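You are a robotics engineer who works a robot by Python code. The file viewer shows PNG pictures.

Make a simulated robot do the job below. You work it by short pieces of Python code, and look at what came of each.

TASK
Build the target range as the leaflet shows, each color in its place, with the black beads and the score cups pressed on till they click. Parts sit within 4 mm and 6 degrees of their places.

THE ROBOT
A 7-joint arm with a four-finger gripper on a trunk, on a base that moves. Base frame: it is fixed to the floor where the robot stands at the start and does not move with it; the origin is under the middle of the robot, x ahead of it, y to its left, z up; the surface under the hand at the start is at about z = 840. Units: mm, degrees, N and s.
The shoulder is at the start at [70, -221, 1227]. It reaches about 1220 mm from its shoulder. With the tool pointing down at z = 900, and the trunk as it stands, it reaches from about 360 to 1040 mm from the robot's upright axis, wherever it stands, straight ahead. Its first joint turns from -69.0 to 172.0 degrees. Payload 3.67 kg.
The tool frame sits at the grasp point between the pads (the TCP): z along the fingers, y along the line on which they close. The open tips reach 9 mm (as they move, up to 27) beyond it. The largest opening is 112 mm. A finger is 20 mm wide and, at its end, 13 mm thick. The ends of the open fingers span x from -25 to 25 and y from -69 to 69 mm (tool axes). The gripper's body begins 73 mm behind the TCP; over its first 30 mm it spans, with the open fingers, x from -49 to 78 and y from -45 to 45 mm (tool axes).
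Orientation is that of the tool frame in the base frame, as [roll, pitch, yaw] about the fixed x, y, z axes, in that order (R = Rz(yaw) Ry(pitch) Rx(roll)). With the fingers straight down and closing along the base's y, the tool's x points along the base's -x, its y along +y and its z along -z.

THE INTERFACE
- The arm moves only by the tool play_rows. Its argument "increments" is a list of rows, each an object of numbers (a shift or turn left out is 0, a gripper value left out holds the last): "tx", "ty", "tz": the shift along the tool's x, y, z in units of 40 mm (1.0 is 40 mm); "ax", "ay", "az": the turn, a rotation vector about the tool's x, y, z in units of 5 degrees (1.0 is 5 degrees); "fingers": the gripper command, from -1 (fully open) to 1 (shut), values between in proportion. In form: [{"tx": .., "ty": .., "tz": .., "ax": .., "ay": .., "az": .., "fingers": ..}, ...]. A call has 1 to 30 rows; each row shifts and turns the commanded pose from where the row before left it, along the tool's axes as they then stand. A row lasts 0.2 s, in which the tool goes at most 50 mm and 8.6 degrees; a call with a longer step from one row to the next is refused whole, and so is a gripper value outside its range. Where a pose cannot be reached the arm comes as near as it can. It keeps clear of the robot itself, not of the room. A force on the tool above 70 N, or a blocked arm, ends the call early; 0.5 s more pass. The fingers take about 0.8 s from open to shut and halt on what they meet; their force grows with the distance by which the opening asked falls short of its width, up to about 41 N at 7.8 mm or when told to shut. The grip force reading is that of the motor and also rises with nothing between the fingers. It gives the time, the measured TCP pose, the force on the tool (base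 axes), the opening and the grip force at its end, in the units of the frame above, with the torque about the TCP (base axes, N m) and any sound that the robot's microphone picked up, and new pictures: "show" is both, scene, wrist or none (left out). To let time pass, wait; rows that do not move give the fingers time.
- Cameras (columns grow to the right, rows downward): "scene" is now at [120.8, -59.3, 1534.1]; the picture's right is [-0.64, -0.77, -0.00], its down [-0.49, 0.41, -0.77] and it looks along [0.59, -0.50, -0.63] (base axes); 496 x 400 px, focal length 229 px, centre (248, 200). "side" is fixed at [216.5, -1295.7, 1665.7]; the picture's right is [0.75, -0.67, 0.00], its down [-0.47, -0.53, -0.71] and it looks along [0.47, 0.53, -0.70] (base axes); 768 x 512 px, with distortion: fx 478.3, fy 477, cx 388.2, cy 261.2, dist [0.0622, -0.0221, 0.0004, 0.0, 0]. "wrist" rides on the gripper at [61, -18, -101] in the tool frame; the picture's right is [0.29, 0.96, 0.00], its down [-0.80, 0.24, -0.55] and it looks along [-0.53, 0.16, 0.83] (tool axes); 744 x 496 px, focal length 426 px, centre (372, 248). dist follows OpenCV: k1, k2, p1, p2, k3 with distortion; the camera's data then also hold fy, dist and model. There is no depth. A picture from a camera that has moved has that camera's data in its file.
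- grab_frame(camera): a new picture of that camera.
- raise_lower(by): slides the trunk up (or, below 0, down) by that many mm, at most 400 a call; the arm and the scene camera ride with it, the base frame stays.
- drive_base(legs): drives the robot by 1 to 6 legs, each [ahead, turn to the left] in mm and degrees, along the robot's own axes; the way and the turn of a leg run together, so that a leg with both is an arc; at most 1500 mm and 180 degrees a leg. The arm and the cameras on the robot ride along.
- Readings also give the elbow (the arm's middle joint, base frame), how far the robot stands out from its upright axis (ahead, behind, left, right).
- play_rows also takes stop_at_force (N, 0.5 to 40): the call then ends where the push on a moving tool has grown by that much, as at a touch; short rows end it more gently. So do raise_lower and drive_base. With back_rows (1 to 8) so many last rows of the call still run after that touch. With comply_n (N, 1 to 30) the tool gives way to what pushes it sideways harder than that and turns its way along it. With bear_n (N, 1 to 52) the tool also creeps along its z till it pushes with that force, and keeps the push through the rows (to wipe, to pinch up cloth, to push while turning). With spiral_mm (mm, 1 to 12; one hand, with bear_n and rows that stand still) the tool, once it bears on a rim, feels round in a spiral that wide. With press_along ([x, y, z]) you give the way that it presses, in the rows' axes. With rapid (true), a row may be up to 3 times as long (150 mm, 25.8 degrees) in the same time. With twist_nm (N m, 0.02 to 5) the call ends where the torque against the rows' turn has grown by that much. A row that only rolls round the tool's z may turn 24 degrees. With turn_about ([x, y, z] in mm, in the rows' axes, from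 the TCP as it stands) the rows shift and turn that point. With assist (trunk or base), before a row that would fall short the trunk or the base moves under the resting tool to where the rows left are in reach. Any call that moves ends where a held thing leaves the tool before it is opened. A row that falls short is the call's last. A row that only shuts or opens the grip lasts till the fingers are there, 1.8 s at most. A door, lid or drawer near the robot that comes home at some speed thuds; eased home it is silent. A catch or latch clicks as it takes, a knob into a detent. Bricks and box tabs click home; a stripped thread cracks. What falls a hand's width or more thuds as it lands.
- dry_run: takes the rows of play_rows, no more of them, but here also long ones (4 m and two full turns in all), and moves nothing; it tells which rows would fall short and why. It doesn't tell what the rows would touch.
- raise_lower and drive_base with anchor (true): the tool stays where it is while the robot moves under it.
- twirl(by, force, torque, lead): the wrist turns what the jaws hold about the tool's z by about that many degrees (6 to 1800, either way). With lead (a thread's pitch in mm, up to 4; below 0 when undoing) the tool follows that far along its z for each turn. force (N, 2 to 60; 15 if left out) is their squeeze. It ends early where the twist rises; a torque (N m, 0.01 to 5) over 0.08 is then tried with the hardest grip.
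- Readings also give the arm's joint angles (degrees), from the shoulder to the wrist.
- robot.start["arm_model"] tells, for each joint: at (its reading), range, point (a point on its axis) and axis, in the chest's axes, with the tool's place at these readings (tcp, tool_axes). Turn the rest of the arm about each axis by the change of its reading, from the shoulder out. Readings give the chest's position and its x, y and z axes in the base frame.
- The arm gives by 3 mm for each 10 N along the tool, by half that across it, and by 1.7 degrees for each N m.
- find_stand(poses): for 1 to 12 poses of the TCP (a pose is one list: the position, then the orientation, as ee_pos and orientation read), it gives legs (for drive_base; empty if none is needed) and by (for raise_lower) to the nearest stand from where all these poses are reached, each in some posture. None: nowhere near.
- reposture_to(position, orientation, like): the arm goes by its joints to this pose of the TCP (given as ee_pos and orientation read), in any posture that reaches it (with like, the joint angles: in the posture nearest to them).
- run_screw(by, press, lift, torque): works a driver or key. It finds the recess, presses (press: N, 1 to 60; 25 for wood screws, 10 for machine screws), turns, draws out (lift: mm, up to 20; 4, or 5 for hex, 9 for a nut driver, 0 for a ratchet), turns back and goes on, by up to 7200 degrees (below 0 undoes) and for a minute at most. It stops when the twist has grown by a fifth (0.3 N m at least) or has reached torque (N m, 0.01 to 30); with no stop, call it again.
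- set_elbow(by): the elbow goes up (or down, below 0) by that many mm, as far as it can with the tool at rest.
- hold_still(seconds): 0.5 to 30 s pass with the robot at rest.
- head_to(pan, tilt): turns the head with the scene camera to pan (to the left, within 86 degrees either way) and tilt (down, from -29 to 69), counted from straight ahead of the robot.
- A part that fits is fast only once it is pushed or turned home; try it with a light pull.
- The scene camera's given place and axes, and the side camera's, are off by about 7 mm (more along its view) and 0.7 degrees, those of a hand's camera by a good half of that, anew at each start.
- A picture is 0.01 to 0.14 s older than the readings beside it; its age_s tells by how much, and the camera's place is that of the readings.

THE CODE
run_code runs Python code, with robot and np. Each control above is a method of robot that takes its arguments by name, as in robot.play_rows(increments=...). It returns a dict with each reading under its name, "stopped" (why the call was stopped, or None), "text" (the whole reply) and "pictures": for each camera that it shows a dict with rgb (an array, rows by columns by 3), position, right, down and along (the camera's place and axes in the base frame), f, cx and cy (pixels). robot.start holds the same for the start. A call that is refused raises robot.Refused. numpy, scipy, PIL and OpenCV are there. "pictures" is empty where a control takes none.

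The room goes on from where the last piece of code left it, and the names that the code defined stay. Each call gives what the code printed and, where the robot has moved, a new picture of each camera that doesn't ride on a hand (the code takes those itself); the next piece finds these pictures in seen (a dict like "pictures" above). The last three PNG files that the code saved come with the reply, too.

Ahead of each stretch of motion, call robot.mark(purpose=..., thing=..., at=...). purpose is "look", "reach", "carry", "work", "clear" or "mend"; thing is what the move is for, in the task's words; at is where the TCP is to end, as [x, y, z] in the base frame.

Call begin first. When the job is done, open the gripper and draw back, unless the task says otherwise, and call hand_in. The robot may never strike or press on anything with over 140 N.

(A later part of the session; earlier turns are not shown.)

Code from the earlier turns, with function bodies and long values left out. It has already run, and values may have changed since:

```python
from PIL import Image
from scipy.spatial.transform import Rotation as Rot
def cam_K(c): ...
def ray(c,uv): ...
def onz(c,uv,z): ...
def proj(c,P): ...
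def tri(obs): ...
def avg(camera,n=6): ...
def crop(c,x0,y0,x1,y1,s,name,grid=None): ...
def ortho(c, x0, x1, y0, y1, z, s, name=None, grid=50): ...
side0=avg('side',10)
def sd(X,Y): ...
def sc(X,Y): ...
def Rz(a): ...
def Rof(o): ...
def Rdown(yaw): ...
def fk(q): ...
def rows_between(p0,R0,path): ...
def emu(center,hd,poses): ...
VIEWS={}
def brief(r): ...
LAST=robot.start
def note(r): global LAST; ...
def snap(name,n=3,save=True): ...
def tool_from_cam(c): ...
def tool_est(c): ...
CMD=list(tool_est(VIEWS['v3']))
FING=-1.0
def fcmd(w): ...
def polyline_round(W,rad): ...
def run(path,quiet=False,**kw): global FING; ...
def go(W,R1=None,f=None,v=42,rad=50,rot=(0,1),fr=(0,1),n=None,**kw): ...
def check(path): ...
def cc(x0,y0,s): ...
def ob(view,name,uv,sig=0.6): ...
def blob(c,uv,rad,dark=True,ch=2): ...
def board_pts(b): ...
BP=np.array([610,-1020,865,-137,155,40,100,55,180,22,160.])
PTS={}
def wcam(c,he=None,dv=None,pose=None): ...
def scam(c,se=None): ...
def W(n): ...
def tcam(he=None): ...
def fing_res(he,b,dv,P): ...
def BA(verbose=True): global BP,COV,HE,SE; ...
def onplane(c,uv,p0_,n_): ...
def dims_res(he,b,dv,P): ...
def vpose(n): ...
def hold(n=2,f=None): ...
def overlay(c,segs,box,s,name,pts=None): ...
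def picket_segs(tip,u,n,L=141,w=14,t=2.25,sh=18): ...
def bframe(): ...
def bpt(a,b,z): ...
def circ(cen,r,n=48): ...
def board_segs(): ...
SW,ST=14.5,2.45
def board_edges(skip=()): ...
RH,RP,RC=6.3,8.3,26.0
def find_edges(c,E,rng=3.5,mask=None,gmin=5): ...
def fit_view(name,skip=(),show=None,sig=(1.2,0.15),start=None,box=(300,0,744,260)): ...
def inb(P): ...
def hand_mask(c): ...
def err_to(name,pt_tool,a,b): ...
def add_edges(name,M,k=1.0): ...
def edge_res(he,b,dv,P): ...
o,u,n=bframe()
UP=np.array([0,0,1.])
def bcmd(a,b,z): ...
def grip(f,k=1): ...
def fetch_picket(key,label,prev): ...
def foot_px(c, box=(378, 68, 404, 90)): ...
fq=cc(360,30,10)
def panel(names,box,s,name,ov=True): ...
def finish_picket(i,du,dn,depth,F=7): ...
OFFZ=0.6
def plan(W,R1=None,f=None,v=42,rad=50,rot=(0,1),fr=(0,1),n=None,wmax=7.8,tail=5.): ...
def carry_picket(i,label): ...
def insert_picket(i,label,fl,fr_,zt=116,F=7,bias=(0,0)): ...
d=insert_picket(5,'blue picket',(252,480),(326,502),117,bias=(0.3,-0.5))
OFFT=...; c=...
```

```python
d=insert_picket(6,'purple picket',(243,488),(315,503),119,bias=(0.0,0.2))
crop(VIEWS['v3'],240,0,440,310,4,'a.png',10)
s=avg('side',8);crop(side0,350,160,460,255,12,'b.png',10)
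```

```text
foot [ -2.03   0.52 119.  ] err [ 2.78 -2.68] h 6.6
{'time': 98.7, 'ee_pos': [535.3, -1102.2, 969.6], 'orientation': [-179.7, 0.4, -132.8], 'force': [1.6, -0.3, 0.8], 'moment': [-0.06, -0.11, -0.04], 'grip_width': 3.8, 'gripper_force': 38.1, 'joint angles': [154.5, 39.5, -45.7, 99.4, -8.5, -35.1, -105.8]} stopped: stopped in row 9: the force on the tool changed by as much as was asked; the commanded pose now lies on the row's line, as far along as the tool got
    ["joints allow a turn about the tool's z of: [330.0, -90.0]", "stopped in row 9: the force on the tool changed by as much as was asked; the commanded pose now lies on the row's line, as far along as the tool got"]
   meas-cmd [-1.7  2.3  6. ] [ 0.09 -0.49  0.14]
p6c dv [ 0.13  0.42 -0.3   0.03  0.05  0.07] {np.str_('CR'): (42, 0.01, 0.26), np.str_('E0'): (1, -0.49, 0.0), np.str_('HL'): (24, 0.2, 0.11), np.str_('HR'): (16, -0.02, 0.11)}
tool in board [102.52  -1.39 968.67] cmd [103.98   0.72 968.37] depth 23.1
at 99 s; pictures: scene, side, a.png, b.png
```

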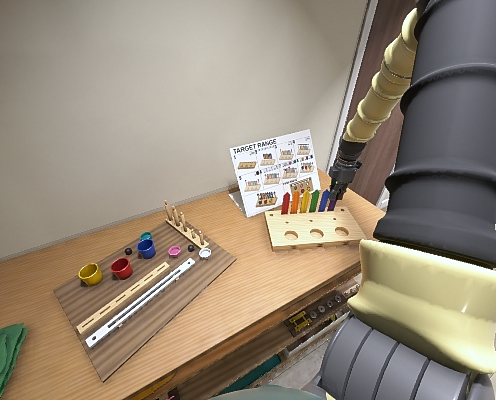

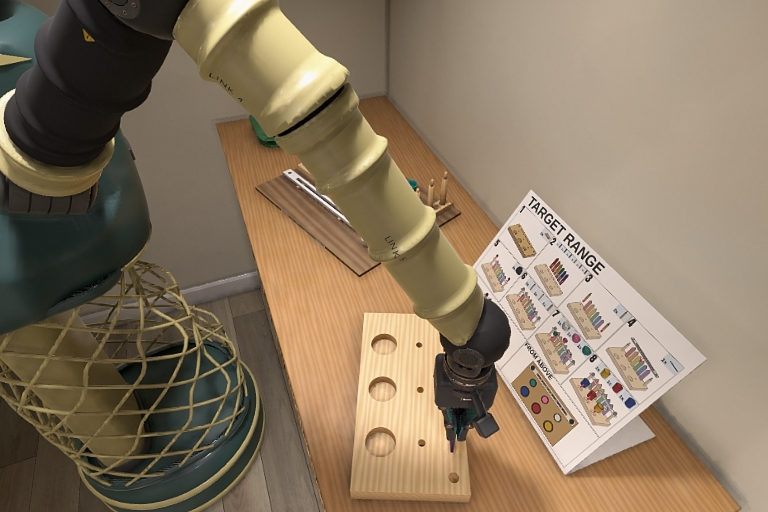

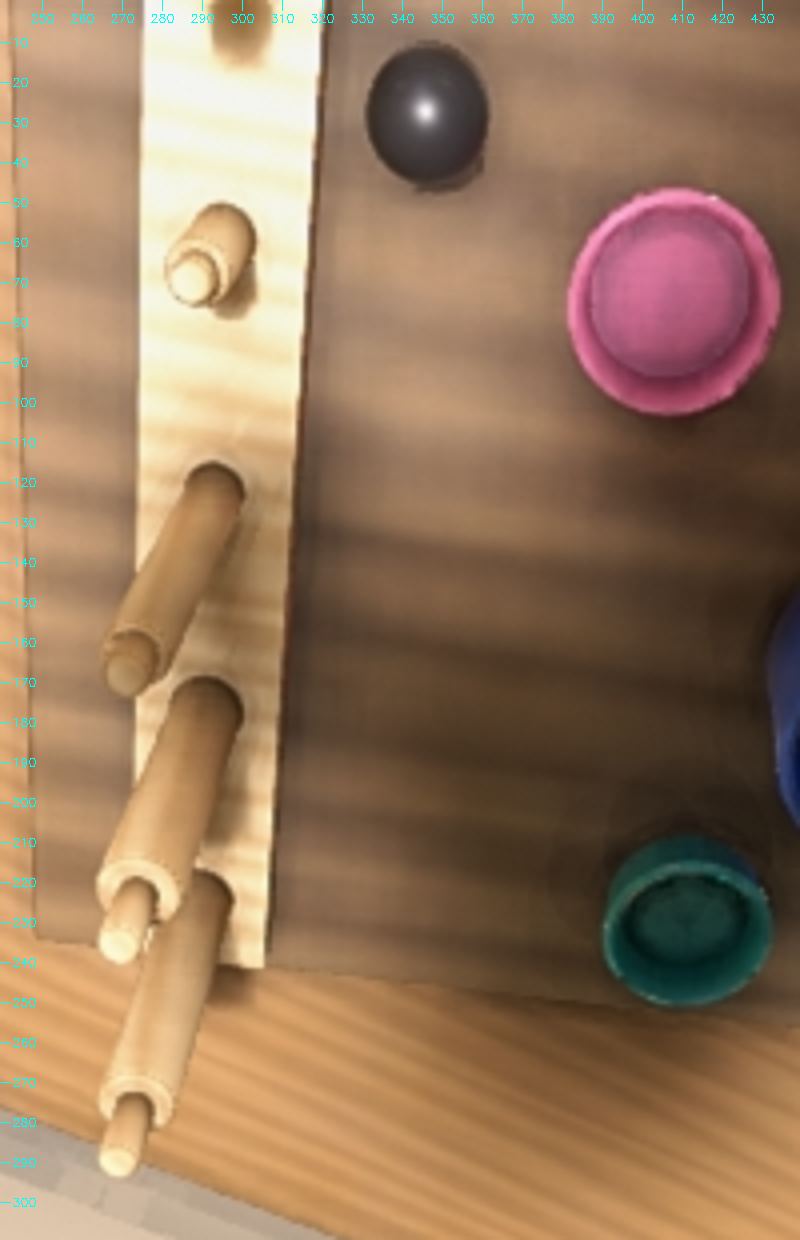

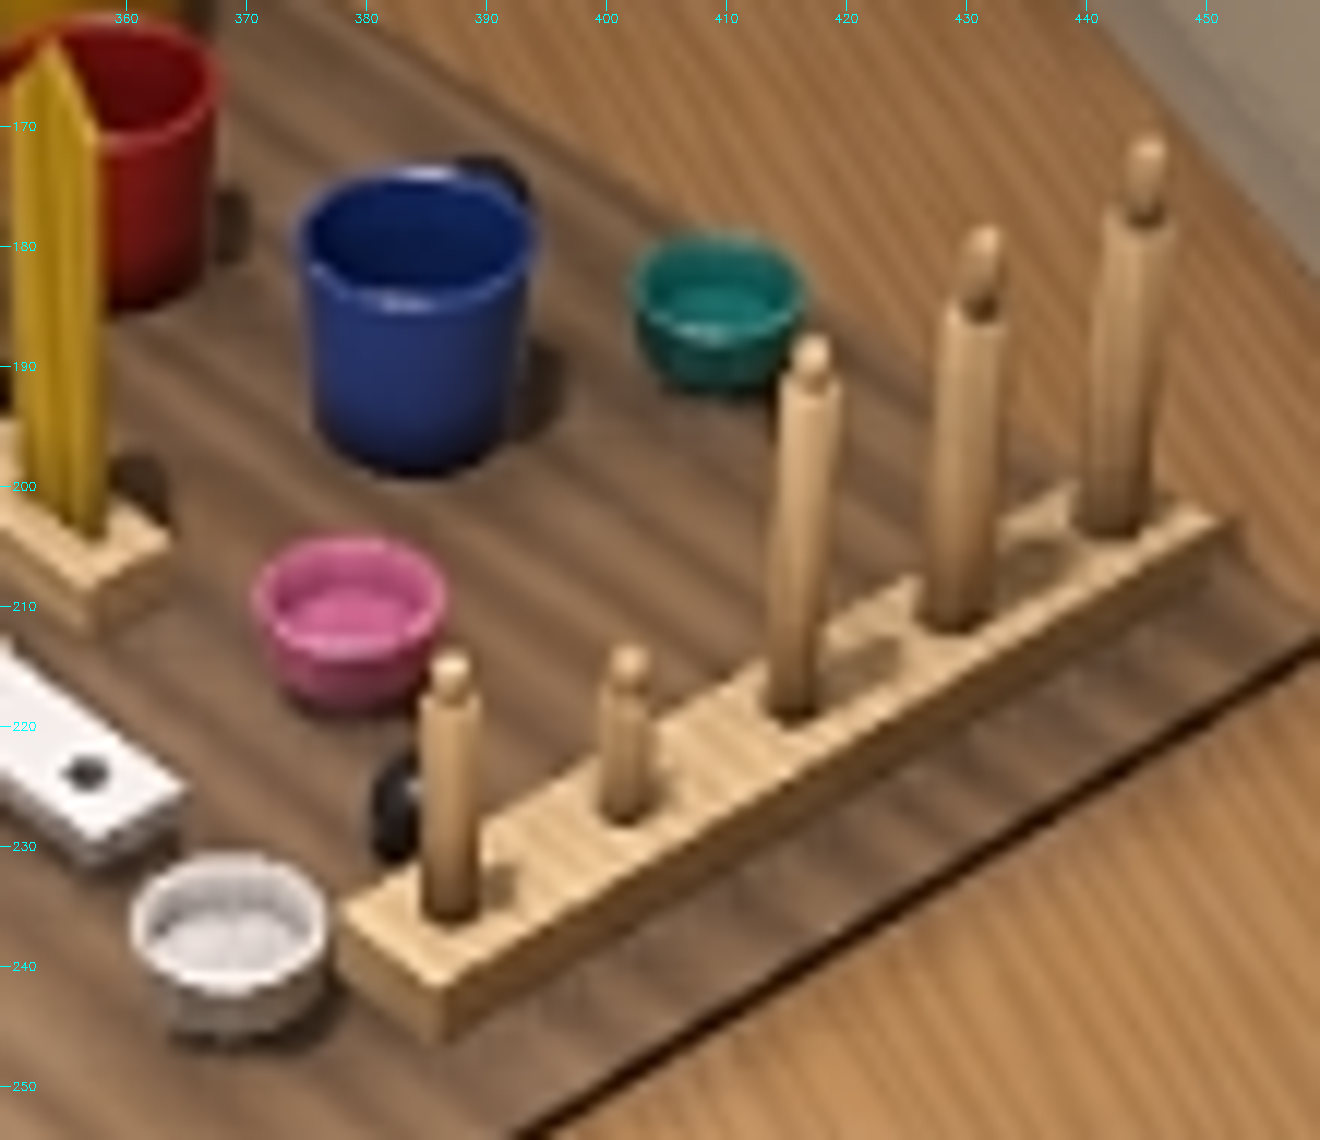

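```python
def board_edges(skip=()):
    E=[];z=BP[2]
    def line(A,B_,tag,step=2.,m=1.2):
        A=bpt(*A,z);B_=bpt(*B_,z);L=np.linalg.norm(B_-A);t=(B_-A)/L
        for s_ in np.linspace(m,L-m,max(3,int(L/step))): E.append((A+t*s_,t,tag))
    def ci(a,b,r,tag,k):
        for t in np.linspace(0,2*np.pi,k,endpoint=False): E.append((bpt(a,b,z)+[r*np.cos(t),r*np.sin(t),0],np.array([-np.sin(t),np.cos(t),0]),tag))
    for i in range(6):
        a=(i-2.5)*40;tg='S%d'%(i+1)
        C=[(a-SW,-ST),(a+SW,-ST),(a+SW,ST),(a-SW,ST)]
        for k in range(4): line(C[k],C[(k+1)%4],tg,step=2. if k%2==0 else .5)
    for a,tg in zip((-100,0,100),'LMR'): ci(a,-50,RH,'H'+tg,24);ci(a,-120,RC,'C'+tg,48)
    for a,tg in zip((-155,155),'LR'): ci(a,0,RP,'P'+tg,28)
    C=[(-180,25),(-180,-165),(180,-165),(180,25)]   # counter-clockwise: left, front, right, back
    for k in range(4): line(C[k],C[(k+1)%4],'E%d'%k,step=6,m=4)
    return [e for e in E if e[2] not in skip]
SLOTS=tuple('S%d'%k for k in range(1,7))
M=fit_view('p6c',skip=SLOTS);print(inb(vpose('p6c')[0]))
fa=cc(240,0,4);fs2=cc(350,160,12);SC=scam(side0)
for nm,a,b in (('post1',(120,1162),(1149,148)),('post2',(120,944),(986,240)),('tall',(127,676),(813,347)),('short',(192,282),(631,657)),('pink',(674,302),(351,598)),('teal',(688,935),(720,287))):
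    X,e=tri([(W('v3'),fa(*a)),(SC,fs2(*b))]);PTS[nm+'_0']=X;print(nm,X.round(1),e)
print('bases',onz(W('v3'),[fa(200,897),fa(208,708),fa(213,489),fa(224,233)],864).round(1))
print('shoulders',onplane(W('v3'),[fa(137,1100)],PTS['post1_0'],(1,0,0)).round(1),onplane(W('v3'),[fa(139,888)],PTS['post2_0'],(1,0,0)).round(1))
print('mid',onplane(SC,[fs2(451,661)],(0,-622,0),(0,1,0)).round(1))
```

```text
p6c dv [ 0.06  0.5  -0.32  0.01  0.03  0.06] {np.str_('CR'): (42, 0.03, 0.26), np.str_('E0'): (17, -0.05, 0.12), np.str_('E1'): (19, 0.02, 0.13), np.str_('E2'): (1, 0.24, 0.0), np.str_('E3'): (9, -0.06, 0.08), np.str_('HL'): (24, 0.21, 0.09), np.str_('HR'): (16, -0.03, 0.15)}
[102.52151701  -1.49723091 968.64485848]
post1 [1013.8 -624.   966.2] [array([-0. ,  0.1]), array([-0.,  0.])]
post2 [ 963.8 -624.8  965.9] [array([-0. ,  0.1]), array([-0.,  0.])]
tall [ 913.8 -625.   962.6] [array([ 0.1, -0.1]), array([ 0., -0.])]
short [ 864.2 -625.4  907.1] [array([-0.2,  0.3]), array([-0.1,  0. ])]
pink [ 862.1 -538.   871.4] [array([-0.2,  0.2]), array([-0.1,  0. ])]
teal [1003.6 -506.7  871.9] [array([-0. ,  0.1]), array([-0.,  0.])]
bases [[1014.8 -624.7  864. ]
 [ 964.5 -624.9  864. ]
 [ 914.2 -626.   864. ]
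 [ 863.7 -626.1  864. ]]
shoulders [[1013.8 -624.5  946.5]] [[ 963.8 -625.1  946.2]]
mid [[ 817.2 -622.   929.1]]
at 99 s; pictures: none, as the robot has not moved
```

```python
def offs(name): return tool_est(VIEWS[name])[0]-CMD[0]
def fetch(tgt,yaw,w,label,prev,open_w,zc,rad=(28,35),via=(),rot=(0.15,0.85),off=None,fr=(0.2,0.7)):
    off=OFFT if off is None else off
    t=np.array(tgt,float)-off
    robot.mark(purpose='clear',thing=prev,at=(CMD[0]*[1,1,0]+UP*zc[0]).round(1).tolist())
    grip(fcmd(open_w))
    robot.mark(purpose='reach',thing=label,at=np.round(tgt,1).tolist())
    p=CMD[0].copy()
    Wp=[p*[1,1,0]+UP*zc[0]]+[np.array(v,float) for v in via]+[t*[1,1,0]+UP*zc[1],t]
    pa=plan(Wp,Rdown(yaw),fcmd(w),rad=[rad[0]]+[60]*len(via)+[rad[1]],rot=rot,fr=fr,v=46)
    ck=check(pa);print(len(pa),ck)
    assert 'every row' in ck
    return run(pa)
OFFT=np.array([-0.3,1.8,1.5])
fetch([964.1,-624.9,940],180,36,'post','purple picket',24,(1048,1030))
c=snap('q1a');print(offs('q1a'))
def rod_segs(top,r,zs):
    return [circ([top[0],top[1],z],rr) for rr,z in zip(r,zs)]
overlay(W('q1a'),rod_segs([963.8,-624.8],(4,8,8),(966,946.3,864))+rod_segs([1013.8,-624.1],(4,8,8),(966,946.3,864)),(280,0,520,496),3,'a.png')
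```

```text
22 every row is in reach
{'time': 105.0, 'ee_pos': [963.7, -624.8, 936.5], 'orientation': [-180.0, -0.2, 179.9], 'force': [0.0, 0.7, 0.7], 'moment': [-0.01, 0.01, 0.03], 'grip_width': 36.3, 'gripper_force': 0.1, 'joint angles': [126.7, -10.2, -16.9, 92.8, 31.0, -40.4, -35.5]} stopped: None
    ["joints allow a turn about the tool's z of: [80.0, -200.0]"]
   meas-cmd [-0.7  1.9 -2. ] [ 0.   0.2 -0.1]
[-0.92954257  2.08487652 -2.39057417]
at 105 s; pictures: scene, side, q1a.png, a.png
```

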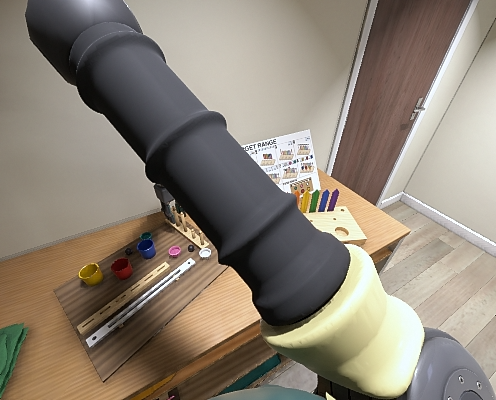

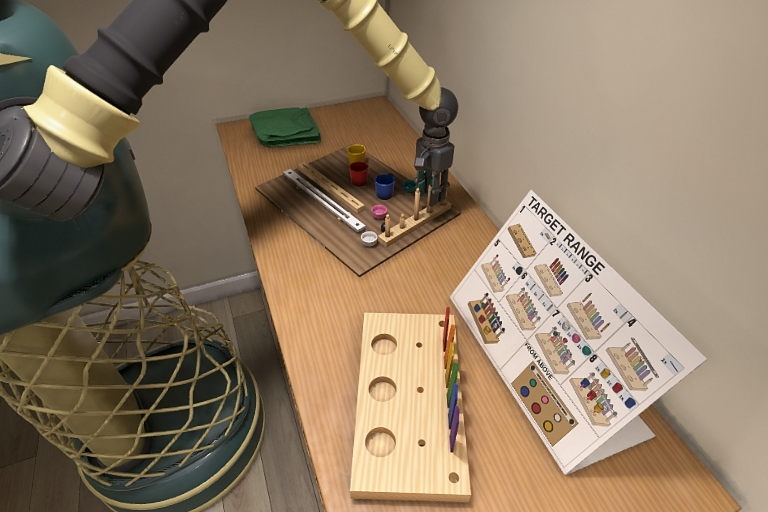

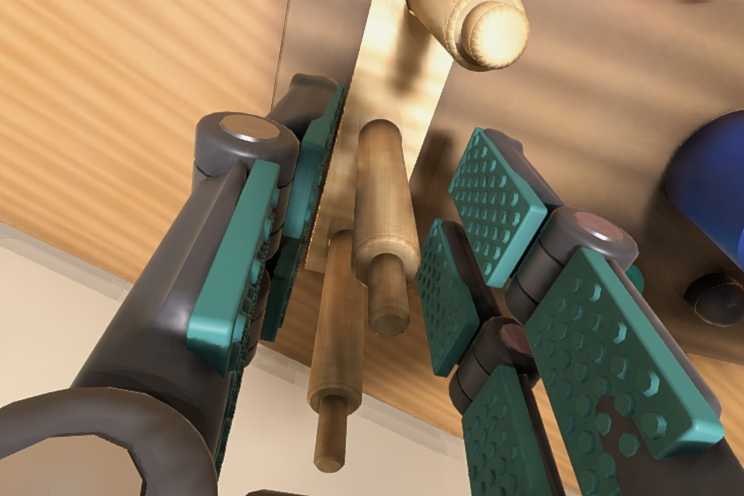

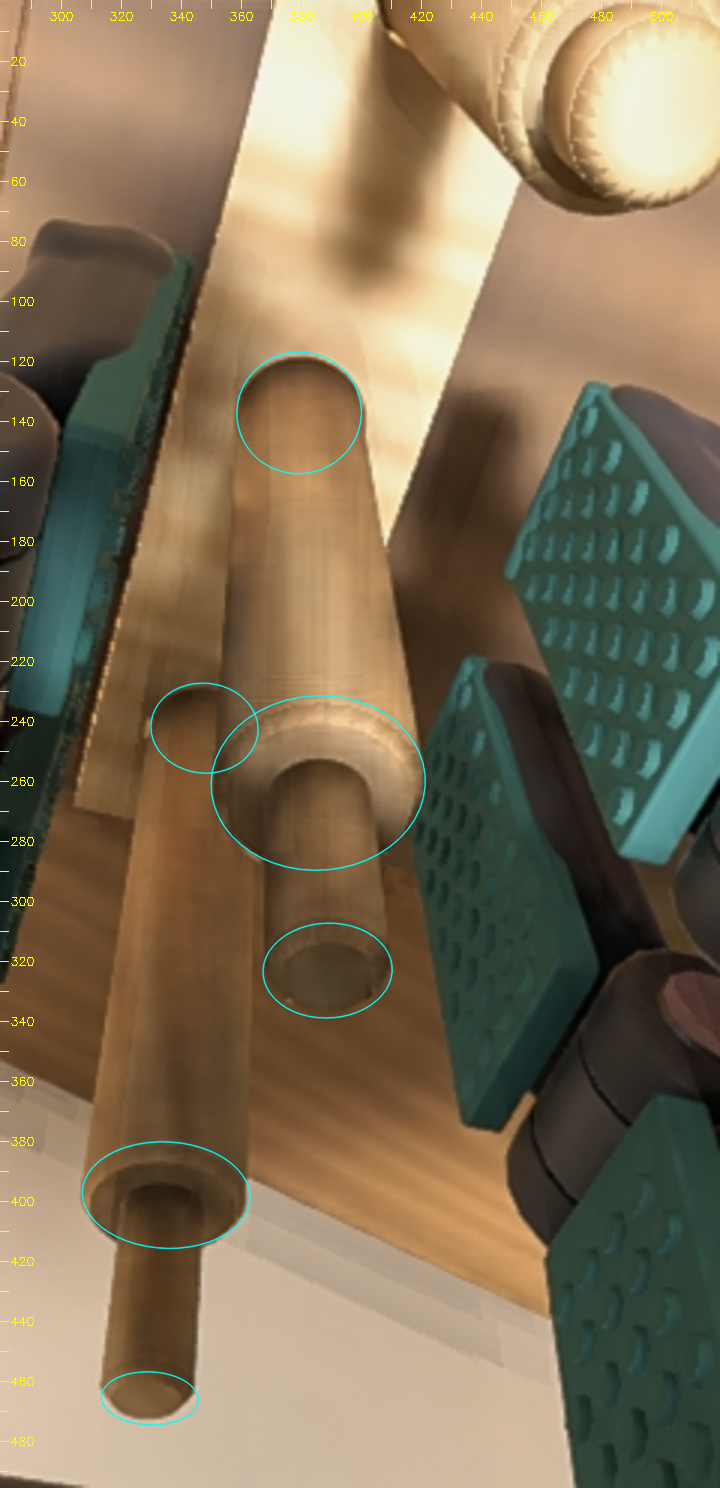

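```python
grip(1.0);brief(LAST);c=snap('q1g')
```

```text
{'time': 105.7, 'ee_pos': [964.0, -625.0, 936.2], 'orientation': [-180.0, -0.2, 179.9], 'force': [-0.1, 0.1, -0.7], 'moment': [-0.03, -0.03, -0.05], 'grip_width': 12.2, 'gripper_force': 40.9, 'joint angles': [126.7, -10.2, -16.9, 92.7, 31.0, -40.4, -35.5]} stopped: None
    ['mean force: [0.2, 0.22, -0.03]', "joints allow a turn about the tool's z of: [80.0, -200.0]"]
at 106 s; pictures: scene, side, q1g.png
```

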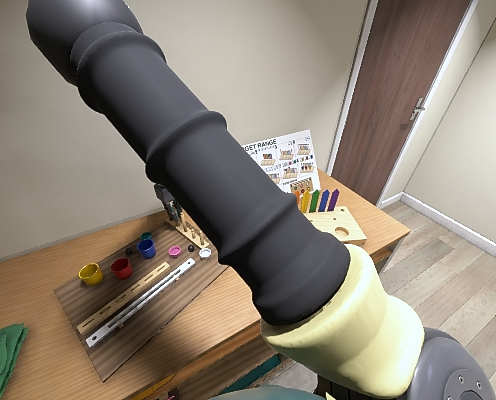

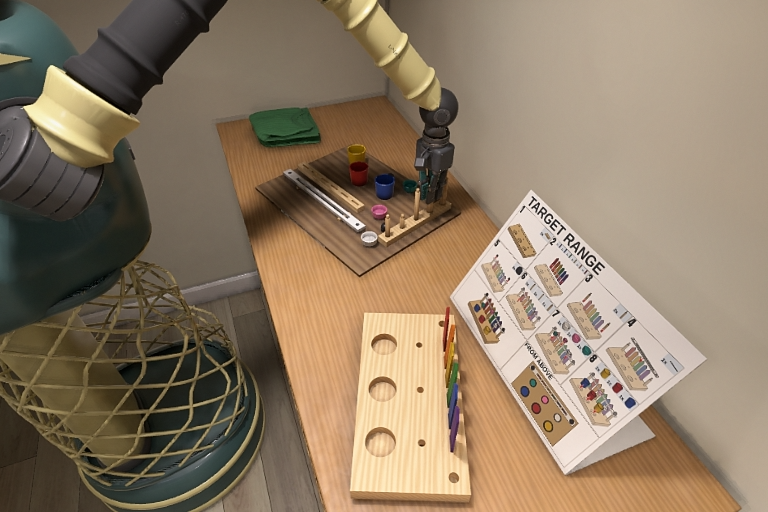

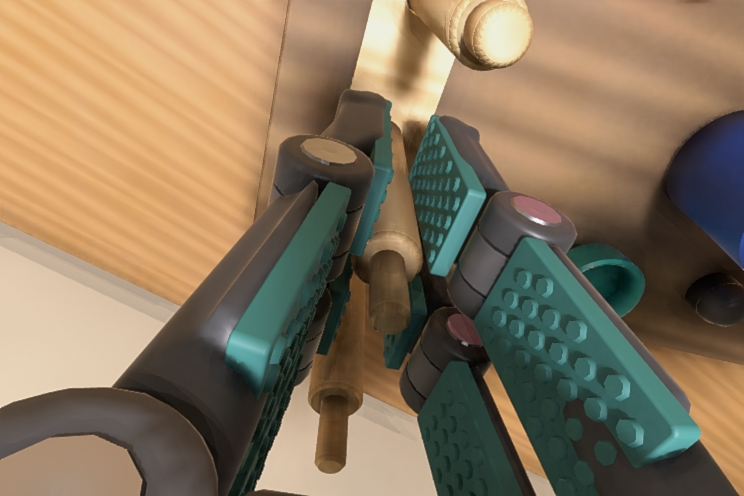

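```python
OFFB=np.array([-1.8,-1.8]);OFFZ=-1.8
p=CMD[0].copy();hov=bcmd(-155,0,BP[2]+90+8)
pa=plan([p+[0,0,66],p+[-20,-70,66],[790,-790,1006],hov+UP*32,hov],Rdown(BP[3]),None,rad=[28,40,60,25],rot=(0.25,0.85),v=44)
print(len(pa),check(pa));print(np.array([q[0] for q in pa]).round(0)[:6].tolist())
robot.mark(purpose='carry',thing='post',at=bpt(-155,0,939).round(1).tolist())
run(pa);c=snap('q1b');M=fit_view('q1b',skip=SLOTS+('PL',))
def held_rod(name,r,zs,xy=(0,0)):
    p,R=vpose(name);return [(R@(circ([xy[0],xy[1],z],rr)).T).T+p for rr,z in zip(r,zs)]
overlay(W('q1b'),board_segs()+held_rod('q1b',(7.6,7.6,3.8),(90,-10,-29.5)),(330,70,470,350),5,'a.png')
print('tool in board',inb(vpose('q1b')[0]).round(2),'cmd',inb(CMD[0]).round(2),err_to('q1b',np.array([0,0,90.]),-155,0))
```

```text
16 every row is in reach
[[964.0, -627.0, 945.0], [964.0, -627.0, 966.0], [962.0, -634.0, 998.0], [951.0, -672.0, 1005.0], [927.0, -705.0, 1005.0], [892.0, -728.0, 1005.0]]
{'time': 109.4, 'ee_pos': [712.5, -916.2, 972.6], 'orientation': [-180.0, -0.1, -133.0], 'force': [-0.1, 0.2, -0.4], 'moment': [-0.03, 0.0, -0.01], 'grip_width': 12.2, 'gripper_force': 40.4, 'joint angles': [143.5, 22.6, -28.0, 107.0, 0.5, -30.9, -91.1]} stopped: None
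    ["joints allow a turn about the tool's z of: [320.0, -130.0]"]
   meas-cmd [-0.4  0.8  0. ] [-0.07  0.07 -0.06]
q1b dv [-0.26 -0.47 -0.69  0.07  0.24 -0.07] {np.str_('CL'): (30, 0.15, 0.39), np.str_('E0'): (11, -0.01, 0.28), np.str_('E1'): (9, -0.12, 0.13), np.str_('E3'): (8, -0.09, 0.23), np.str_('HL'): (14, -0.35, 0.28)}
tool in board [-154.06    1.22  971.62] cmd [-153.2     1.8   972.59] (array([-1.26486097, -0.85116014]), np.float64(8.831884980126006))
at 109 s; pictures: scene, side, q1b.png, a.png
```

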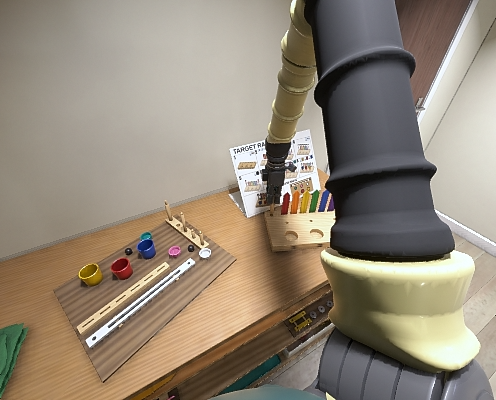

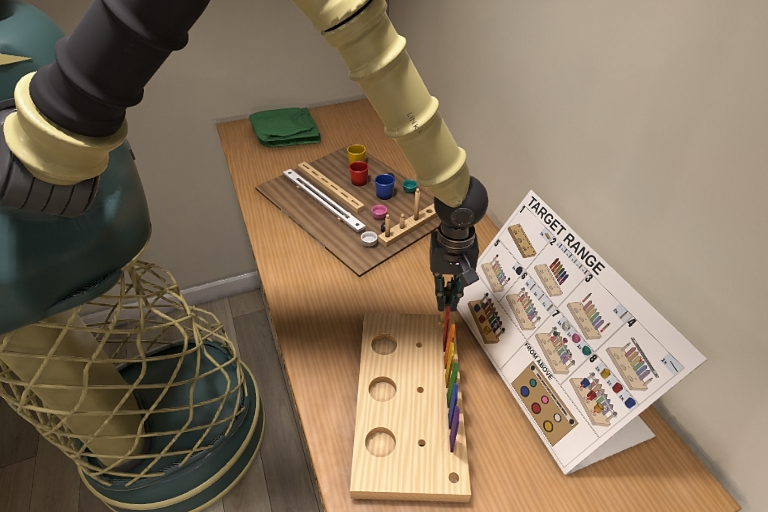

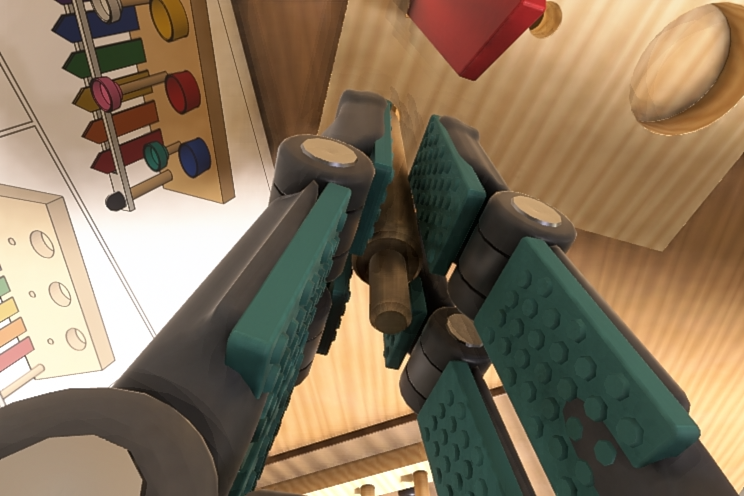

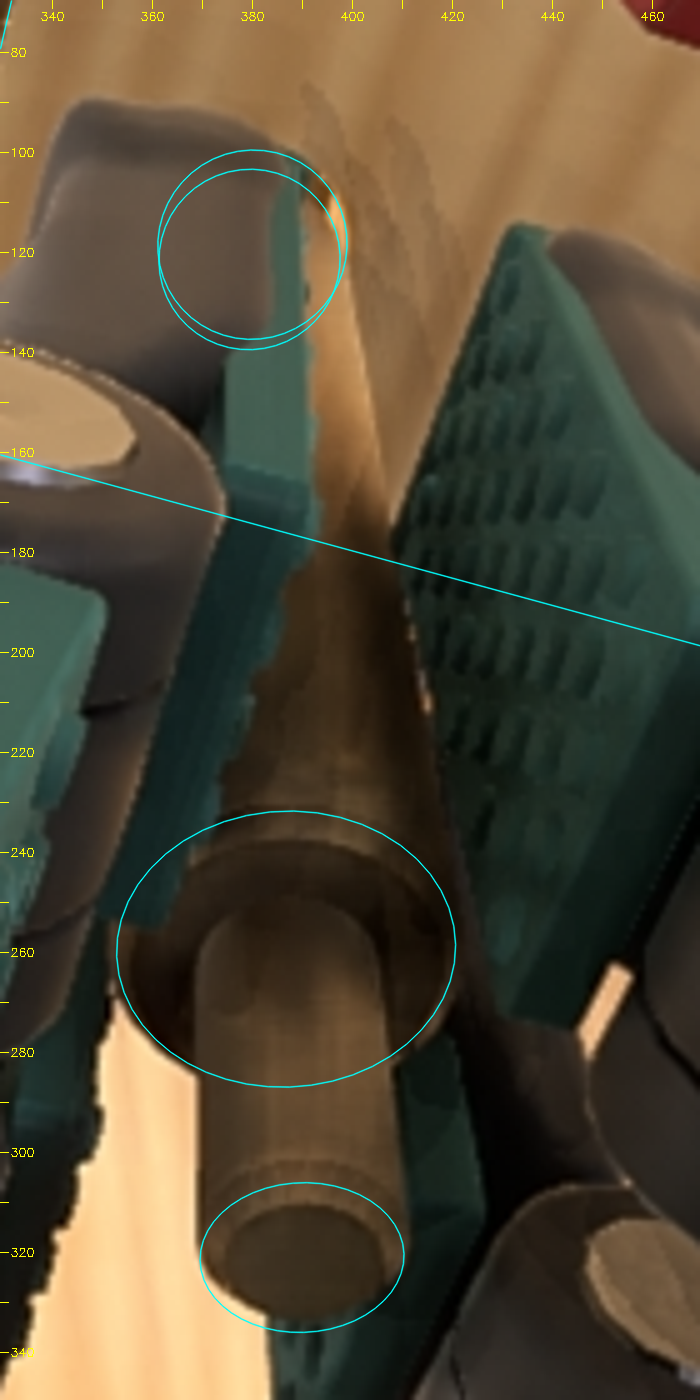

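```python
def push_in(nm,nm2,pt,a,b,label,depth=23,F=7,skip=(),bias=(0,0)):
    e,h=err_to(nm,np.array(pt,float),a,b);print('err',e.round(2),'h',round(h,1));e=e+bias
    p=CMD[0]+e[0]*u+e[1]*n
    robot.mark(purpose='carry',thing=label,at=(p+[0,0,-h-depth]).round(1).tolist())
    dzs=[max(h-4,0),max(h-1.5,0.3),h+1.5]+list(np.linspace(h+5,h+depth-1,max(2,int((depth-6)/4.2)+1)))+[h+depth+3.5]
    z0=CMD[0][2];zm0=vpose(nm)[0][2]
    r=run([(p+[0,0,-dz],CMD[1],None) for dz in dzs],stop_at_force=F)
    c=snap(nm2)
    fit_view(nm2,skip=skip)
    if r['stopped']: CMD[0][2]=z0+(vpose(nm2)[0][2]-zm0)
    q=inb(vpose(nm2)[0]);d=BP[2]-(q[2]-pt[2]);print('tool in board',q.round(2),'cmd',inb(CMD[0]).round(2),'depth',round(d,1))
    return d
d=push_in('q1b','q1c',(0,0,90),-155,0,'post',skip=SLOTS+('PL','HL'))
```

```text
err [-1.26 -0.85] h 8.8
{'time': 111.9, 'ee_pos': [712.0, -915.8, 941.9], 'orientation': [179.9, 0.0, -133.0], 'force': [0.3, 1.3, 0.4], 'moment': [0.02, 0.04, 0.04], 'grip_width': 12.2, 'gripper_force': 41.1, 'joint angles': [140.8, 24.0, -26.8, 106.8, 0.2, -28.5, -90.9]} stopped: stopped in row 9: the force on the tool changed by as much as was asked; the commanded pose now lies on the row's line, as far along as the tool got
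    ["joints allow a turn about the tool's z of: [320.0, -130.0]", "stopped in row 9: the force on the tool changed by as much as was asked; the commanded pose now lies on the row's line, as far along as the tool got"]
   meas-cmd [-1.2 -0.3  4.6] [ 0.07  0.07 -0.06]
q1c dv [ 0.01  0.98  0.02  0.02  0.03 -0.03] {np.str_('CL'): (23, 0.26, 0.52), np.str_('E0'): (11, -0.07, 0.1), np.str_('E1'): (4, -0.06, 0.1), np.str_('E3'): (8, 0.04, 0.12)}
tool in board [-154.51    0.1   941.41] cmd [-154.46    0.95  942.38] depth 21.4
at 112 s; pictures: scene, side, q1c.png
```

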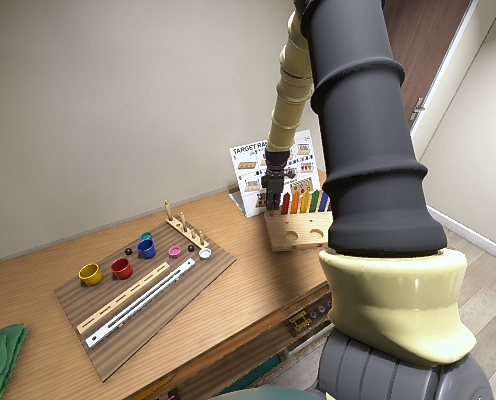

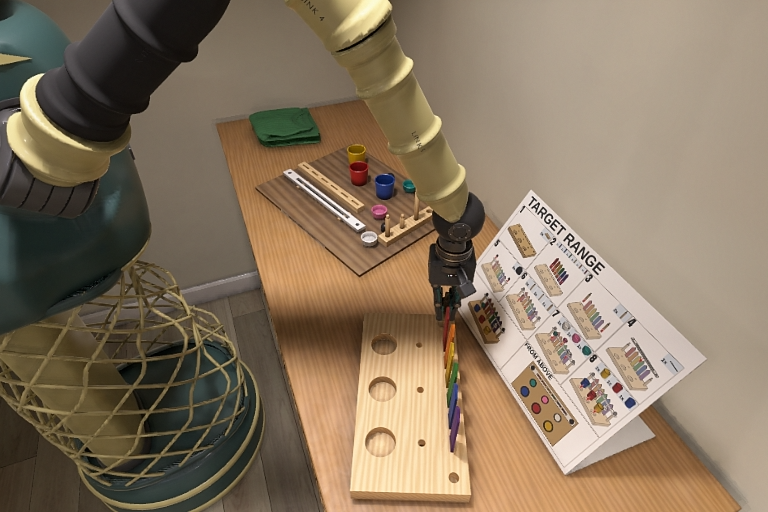

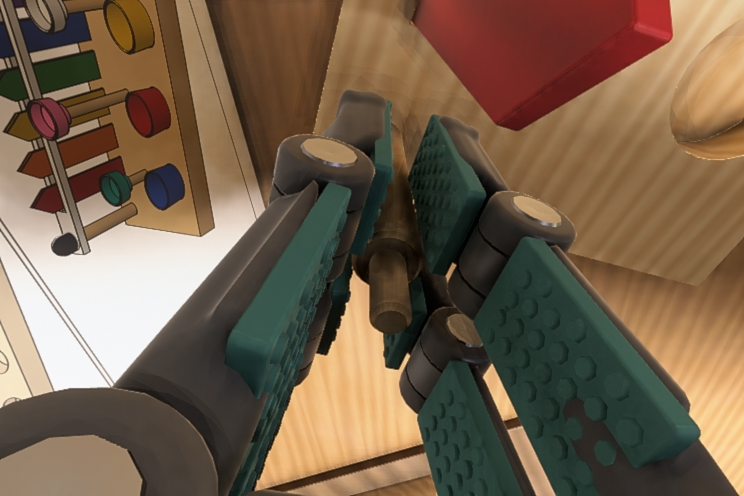

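```python
OFFT=np.array([-0.9,2.0,-1.0])
fetch([1014.0,-624.3,938],180,36,'second post','post',30,(1022,1016),via=[(800,-790,1022)])
c=snap('q2a');print(offs('q2a'))
overlay(W('q2a'),rod_segs([1013.8,-624.1],(3.8,7.6,7.6),(966,946.3,864))+[circ(PTS['teal_0'],19)],(280,0,744,400),2,'a.png')
```

```text
17 every row is in reach
{'time': 116.3, 'ee_pos': [1015.2, -625.9, 938.0], 'orientation': [179.9, -0.1, -179.8], 'force': [0.2, 0.0, 0.1], 'moment': [-0.02, 0.04, -0.03], 'grip_width': 36.2, 'gripper_force': 0.1, 'joint angles': [123.0, -10.1, -17.9, 84.0, 29.8, -45.0, -32.3]} stopped: None
    ["joints allow a turn about the tool's z of: [220.0, -200.0]"]
   meas-cmd [ 0.3  0.4 -1. ] [0.1 0.1 0.2]
[-0.22479235  0.80487663 -0.77492362]
at 116 s; pictures: scene, side, q2a.png, a.png
```

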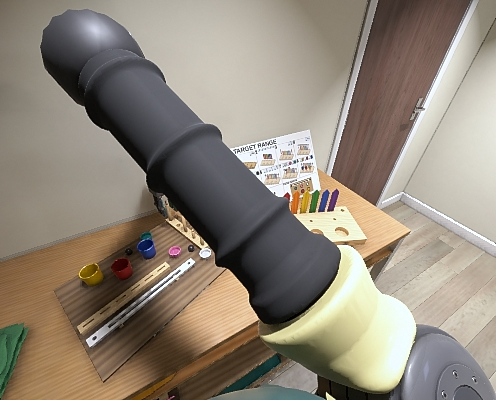

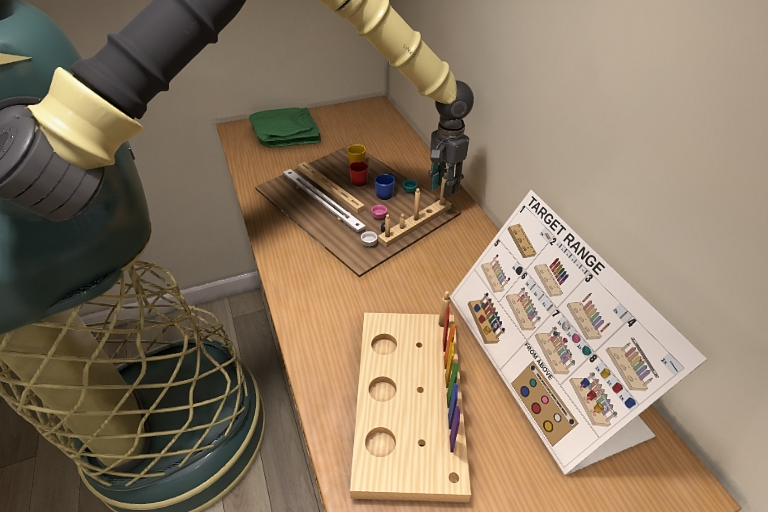

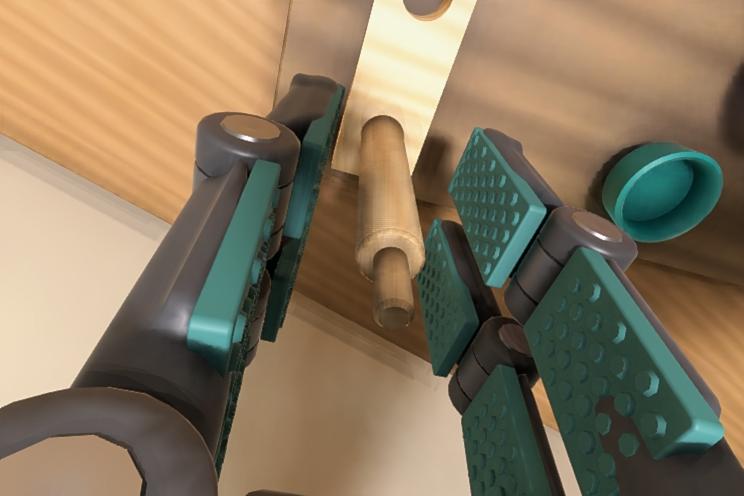

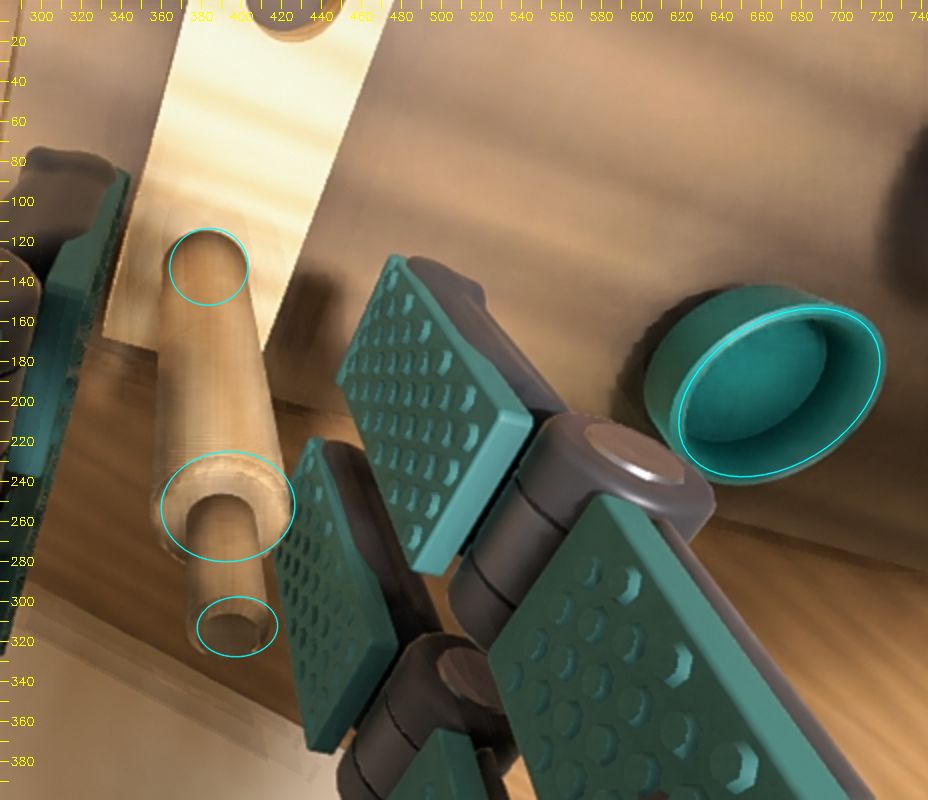

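```python
grip(1.0);brief(LAST)
assert 10<LAST['grip_width']<15
OFFB=np.array([-0.8,-1.8]);OFFZ=-0.8
p=CMD[0].copy();hov=bcmd(155,0,BP[2]+92+8)
pa=plan([p+[0,0,66],p+[-25,-70,66],[770,-790,1005],bcmd(140,-75,1005),hov+UP*30,hov],Rdown(BP[3]),None,rad=[28,40,100,50,25],rot=(0.2,0.8),v=46)
print(len(pa),check(pa));print(inb(np.array([q[0] for q in pa])).round(0)[8:].tolist())
robot.mark(purpose='carry',thing='second post',at=bpt(155,0,943).round(1).tolist())
run(pa);c=snap('q2b');M=fit_view('q2b',skip=SLOTS+('PL','PR'))
overlay(W('q2b'),board_segs()+held_rod('q2b',(7.6,7.6,3.8),(92,-8,-27.5)),(330,70,470,350),5,'a.png')
print('tool in board',inb(vpose('q2b')[0]).round(2),'cmd',inb(CMD[0]).round(2),err_to('q2b',np.array([0,0,92.]),155,0))
```

```text
{'time': 116.8, 'ee_pos': [1014.8, -625.5, 938.5], 'orientation': [179.9, -0.1, -179.9], 'force': [0.1, 0.5, 0.2], 'moment': [0.04, -0.02, -0.02], 'grip_width': 11.9, 'gripper_force': 41.0, 'joint angles': [123.1, -10.2, -17.9, 84.1, 29.8, -45.0, -32.3]} stopped: None
    ['mean force: [-0.25, -0.27, 0.08]', "joints allow a turn about the tool's z of: [220.0, -200.0]"]
24 every row is in reach
[[-310.0, -27.0, 1005.0], [-266.0, -38.0, 1005.0], [-222.0, -46.0, 1005.0], [-178.0, -51.0, 1005.0], [-133.0, -54.0, 1005.0], [-88.0, -57.0, 1005.0], [-44.0, -60.0, 1005.0], [1.0, -63.0, 1006.0], [46.0, -66.0, 1006.0], [90.0, -70.0, 1006.0], [133.0, -61.0, 1005.0], [150.0, -28.0, 1004.0], [155.0, -4.0, 997.0], [156.0, 2.0, 982.0], [156.0, 2.0, 975.0], [156.0, 2.0, 974.0]]
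{'time': 122.7, 'ee_pos': [502.0, -1140.5, 973.1], 'orientation': [179.9, -0.1, -132.8], 'force': [0.5, -0.8, 1.1], 'moment': [0.01, 0.02, -0.01], 'grip_width': 11.6, 'gripper_force': 41.0, 'joint angles': [155.2, 41.0, -49.5, 96.0, -6.7, -37.4, -110.9]} stopped: None
    ["joints allow a turn about the tool's z of: [330.0, -80.0]"]
   meas-cmd [-0.5  2.7 -0.5] [-0.01  0.14  0.14]
q2b dv [-0.47 -0.38 -0.05  0.06  0.02  0.01] {np.str_('CL'): (22, 0.15, 0.23), np.str_('CM'): (2, 0.17, 0.01), np.str_('CR'): (14, 0.06, 0.16), np.str_('E0'): (2, -0.21, 0.52), np.str_('E1'): (17, -0.02, 0.11), np.str_('E2'): (30, 0.01, 0.29), np.str_('E3'): (7, 0.0, 0.07), np.str_('HL'): (24, 0.26, 0.16), np.str_('HM'): (14, 0.03, 0.08)}
tool in board [154.4   -0.13 973.16] cmd [155.8    1.8  973.59] (array([0.57153321, 0.35175941]), np.float64(8.373065223659296))
at 123 s; pictures: scene, side, q2b.png, a.png
```

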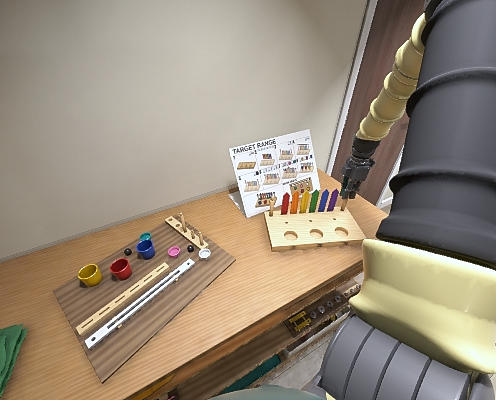

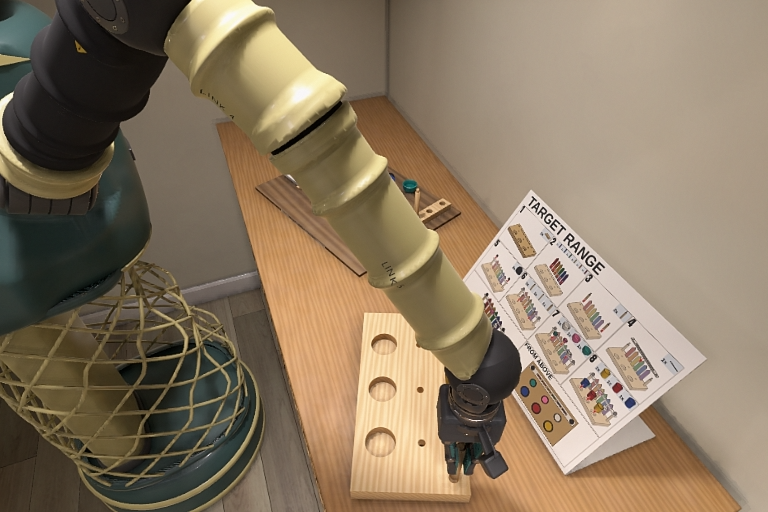

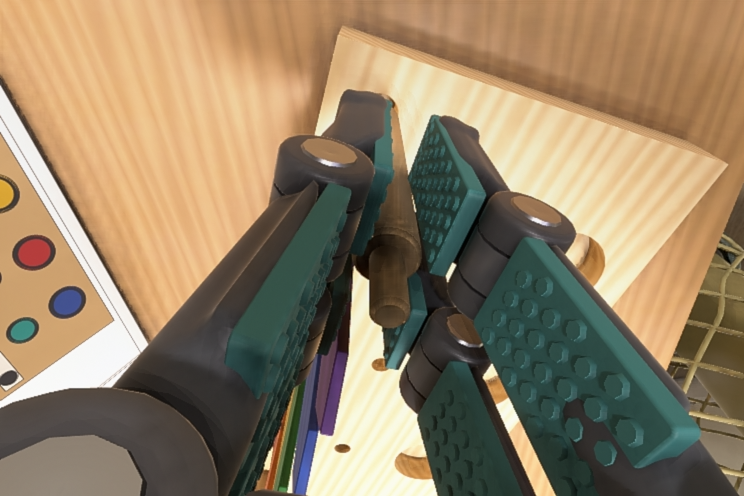

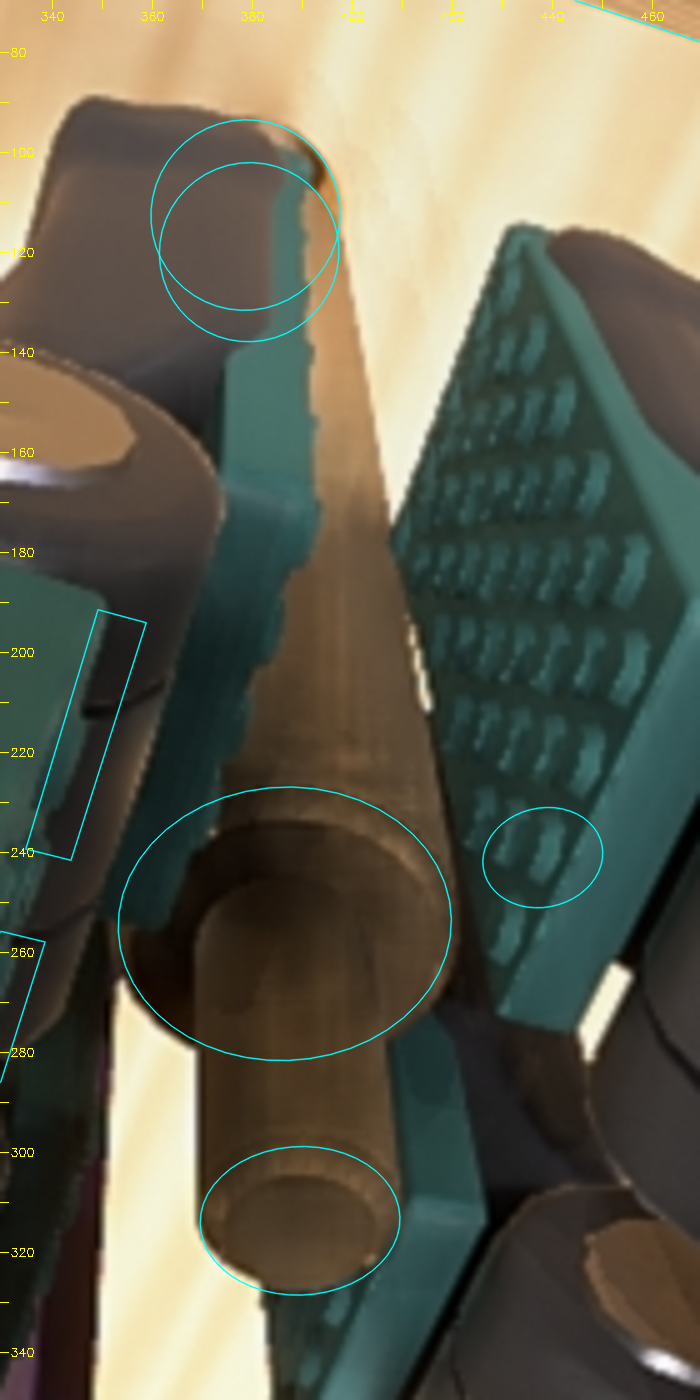

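```python
d=push_in('q2b','q2c',(0,0,92),155,0,'second post',depth=21.5,skip=SLOTS+('PL','PR'))
```

```text
err [0.57 0.35] h 8.4
{'time': 124.2, 'ee_pos': [500.9, -1144.1, 963.8], 'orientation': [179.8, 0.4, -132.8], 'force': [-0.4, 1.8, 3.7], 'moment': [0.08, -0.03, 0.0], 'grip_width': 11.6, 'gripper_force': 40.4, 'joint angles': [154.6, 42.3, -49.0, 95.1, -6.9, -37.5, -110.9]} stopped: stopped in row 5: the force on the tool changed by as much as was asked; the commanded pose now lies on the row's line, as far along as the tool got
    ["joints allow a turn about the tool's z of: [330.0, -80.0]", "stopped in row 5: the force on the tool changed by as much as was asked; the commanded pose now lies on the row's line, as far along as the tool got"]
   meas-cmd [-1.4 -0.3 23.6] [ 0.43 -0.13  0.14]
q2c dv [ 0.51  0.26 -0.08  0.12  0.05  0.05] {np.str_('CL'): (20, 0.17, 0.13), np.str_('CM'): (2, 0.12, 0.02), np.str_('CR'): (15, -0.04, 0.24), np.str_('E1'): (17, 0.01, 0.09), np.str_('E2'): (31, 0.04, 0.32), np.str_('E3'): (6, 0.1, 0.14), np.str_('HL'): (12, 0.33, 0.16), np.str_('HM'): (24, 0.05, 0.08)}
tool in board [156.67   2.36 963.32] cmd [156.37   2.15 963.75] depth 1.5
at 124 s; pictures: scene, side, q2c.png
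```

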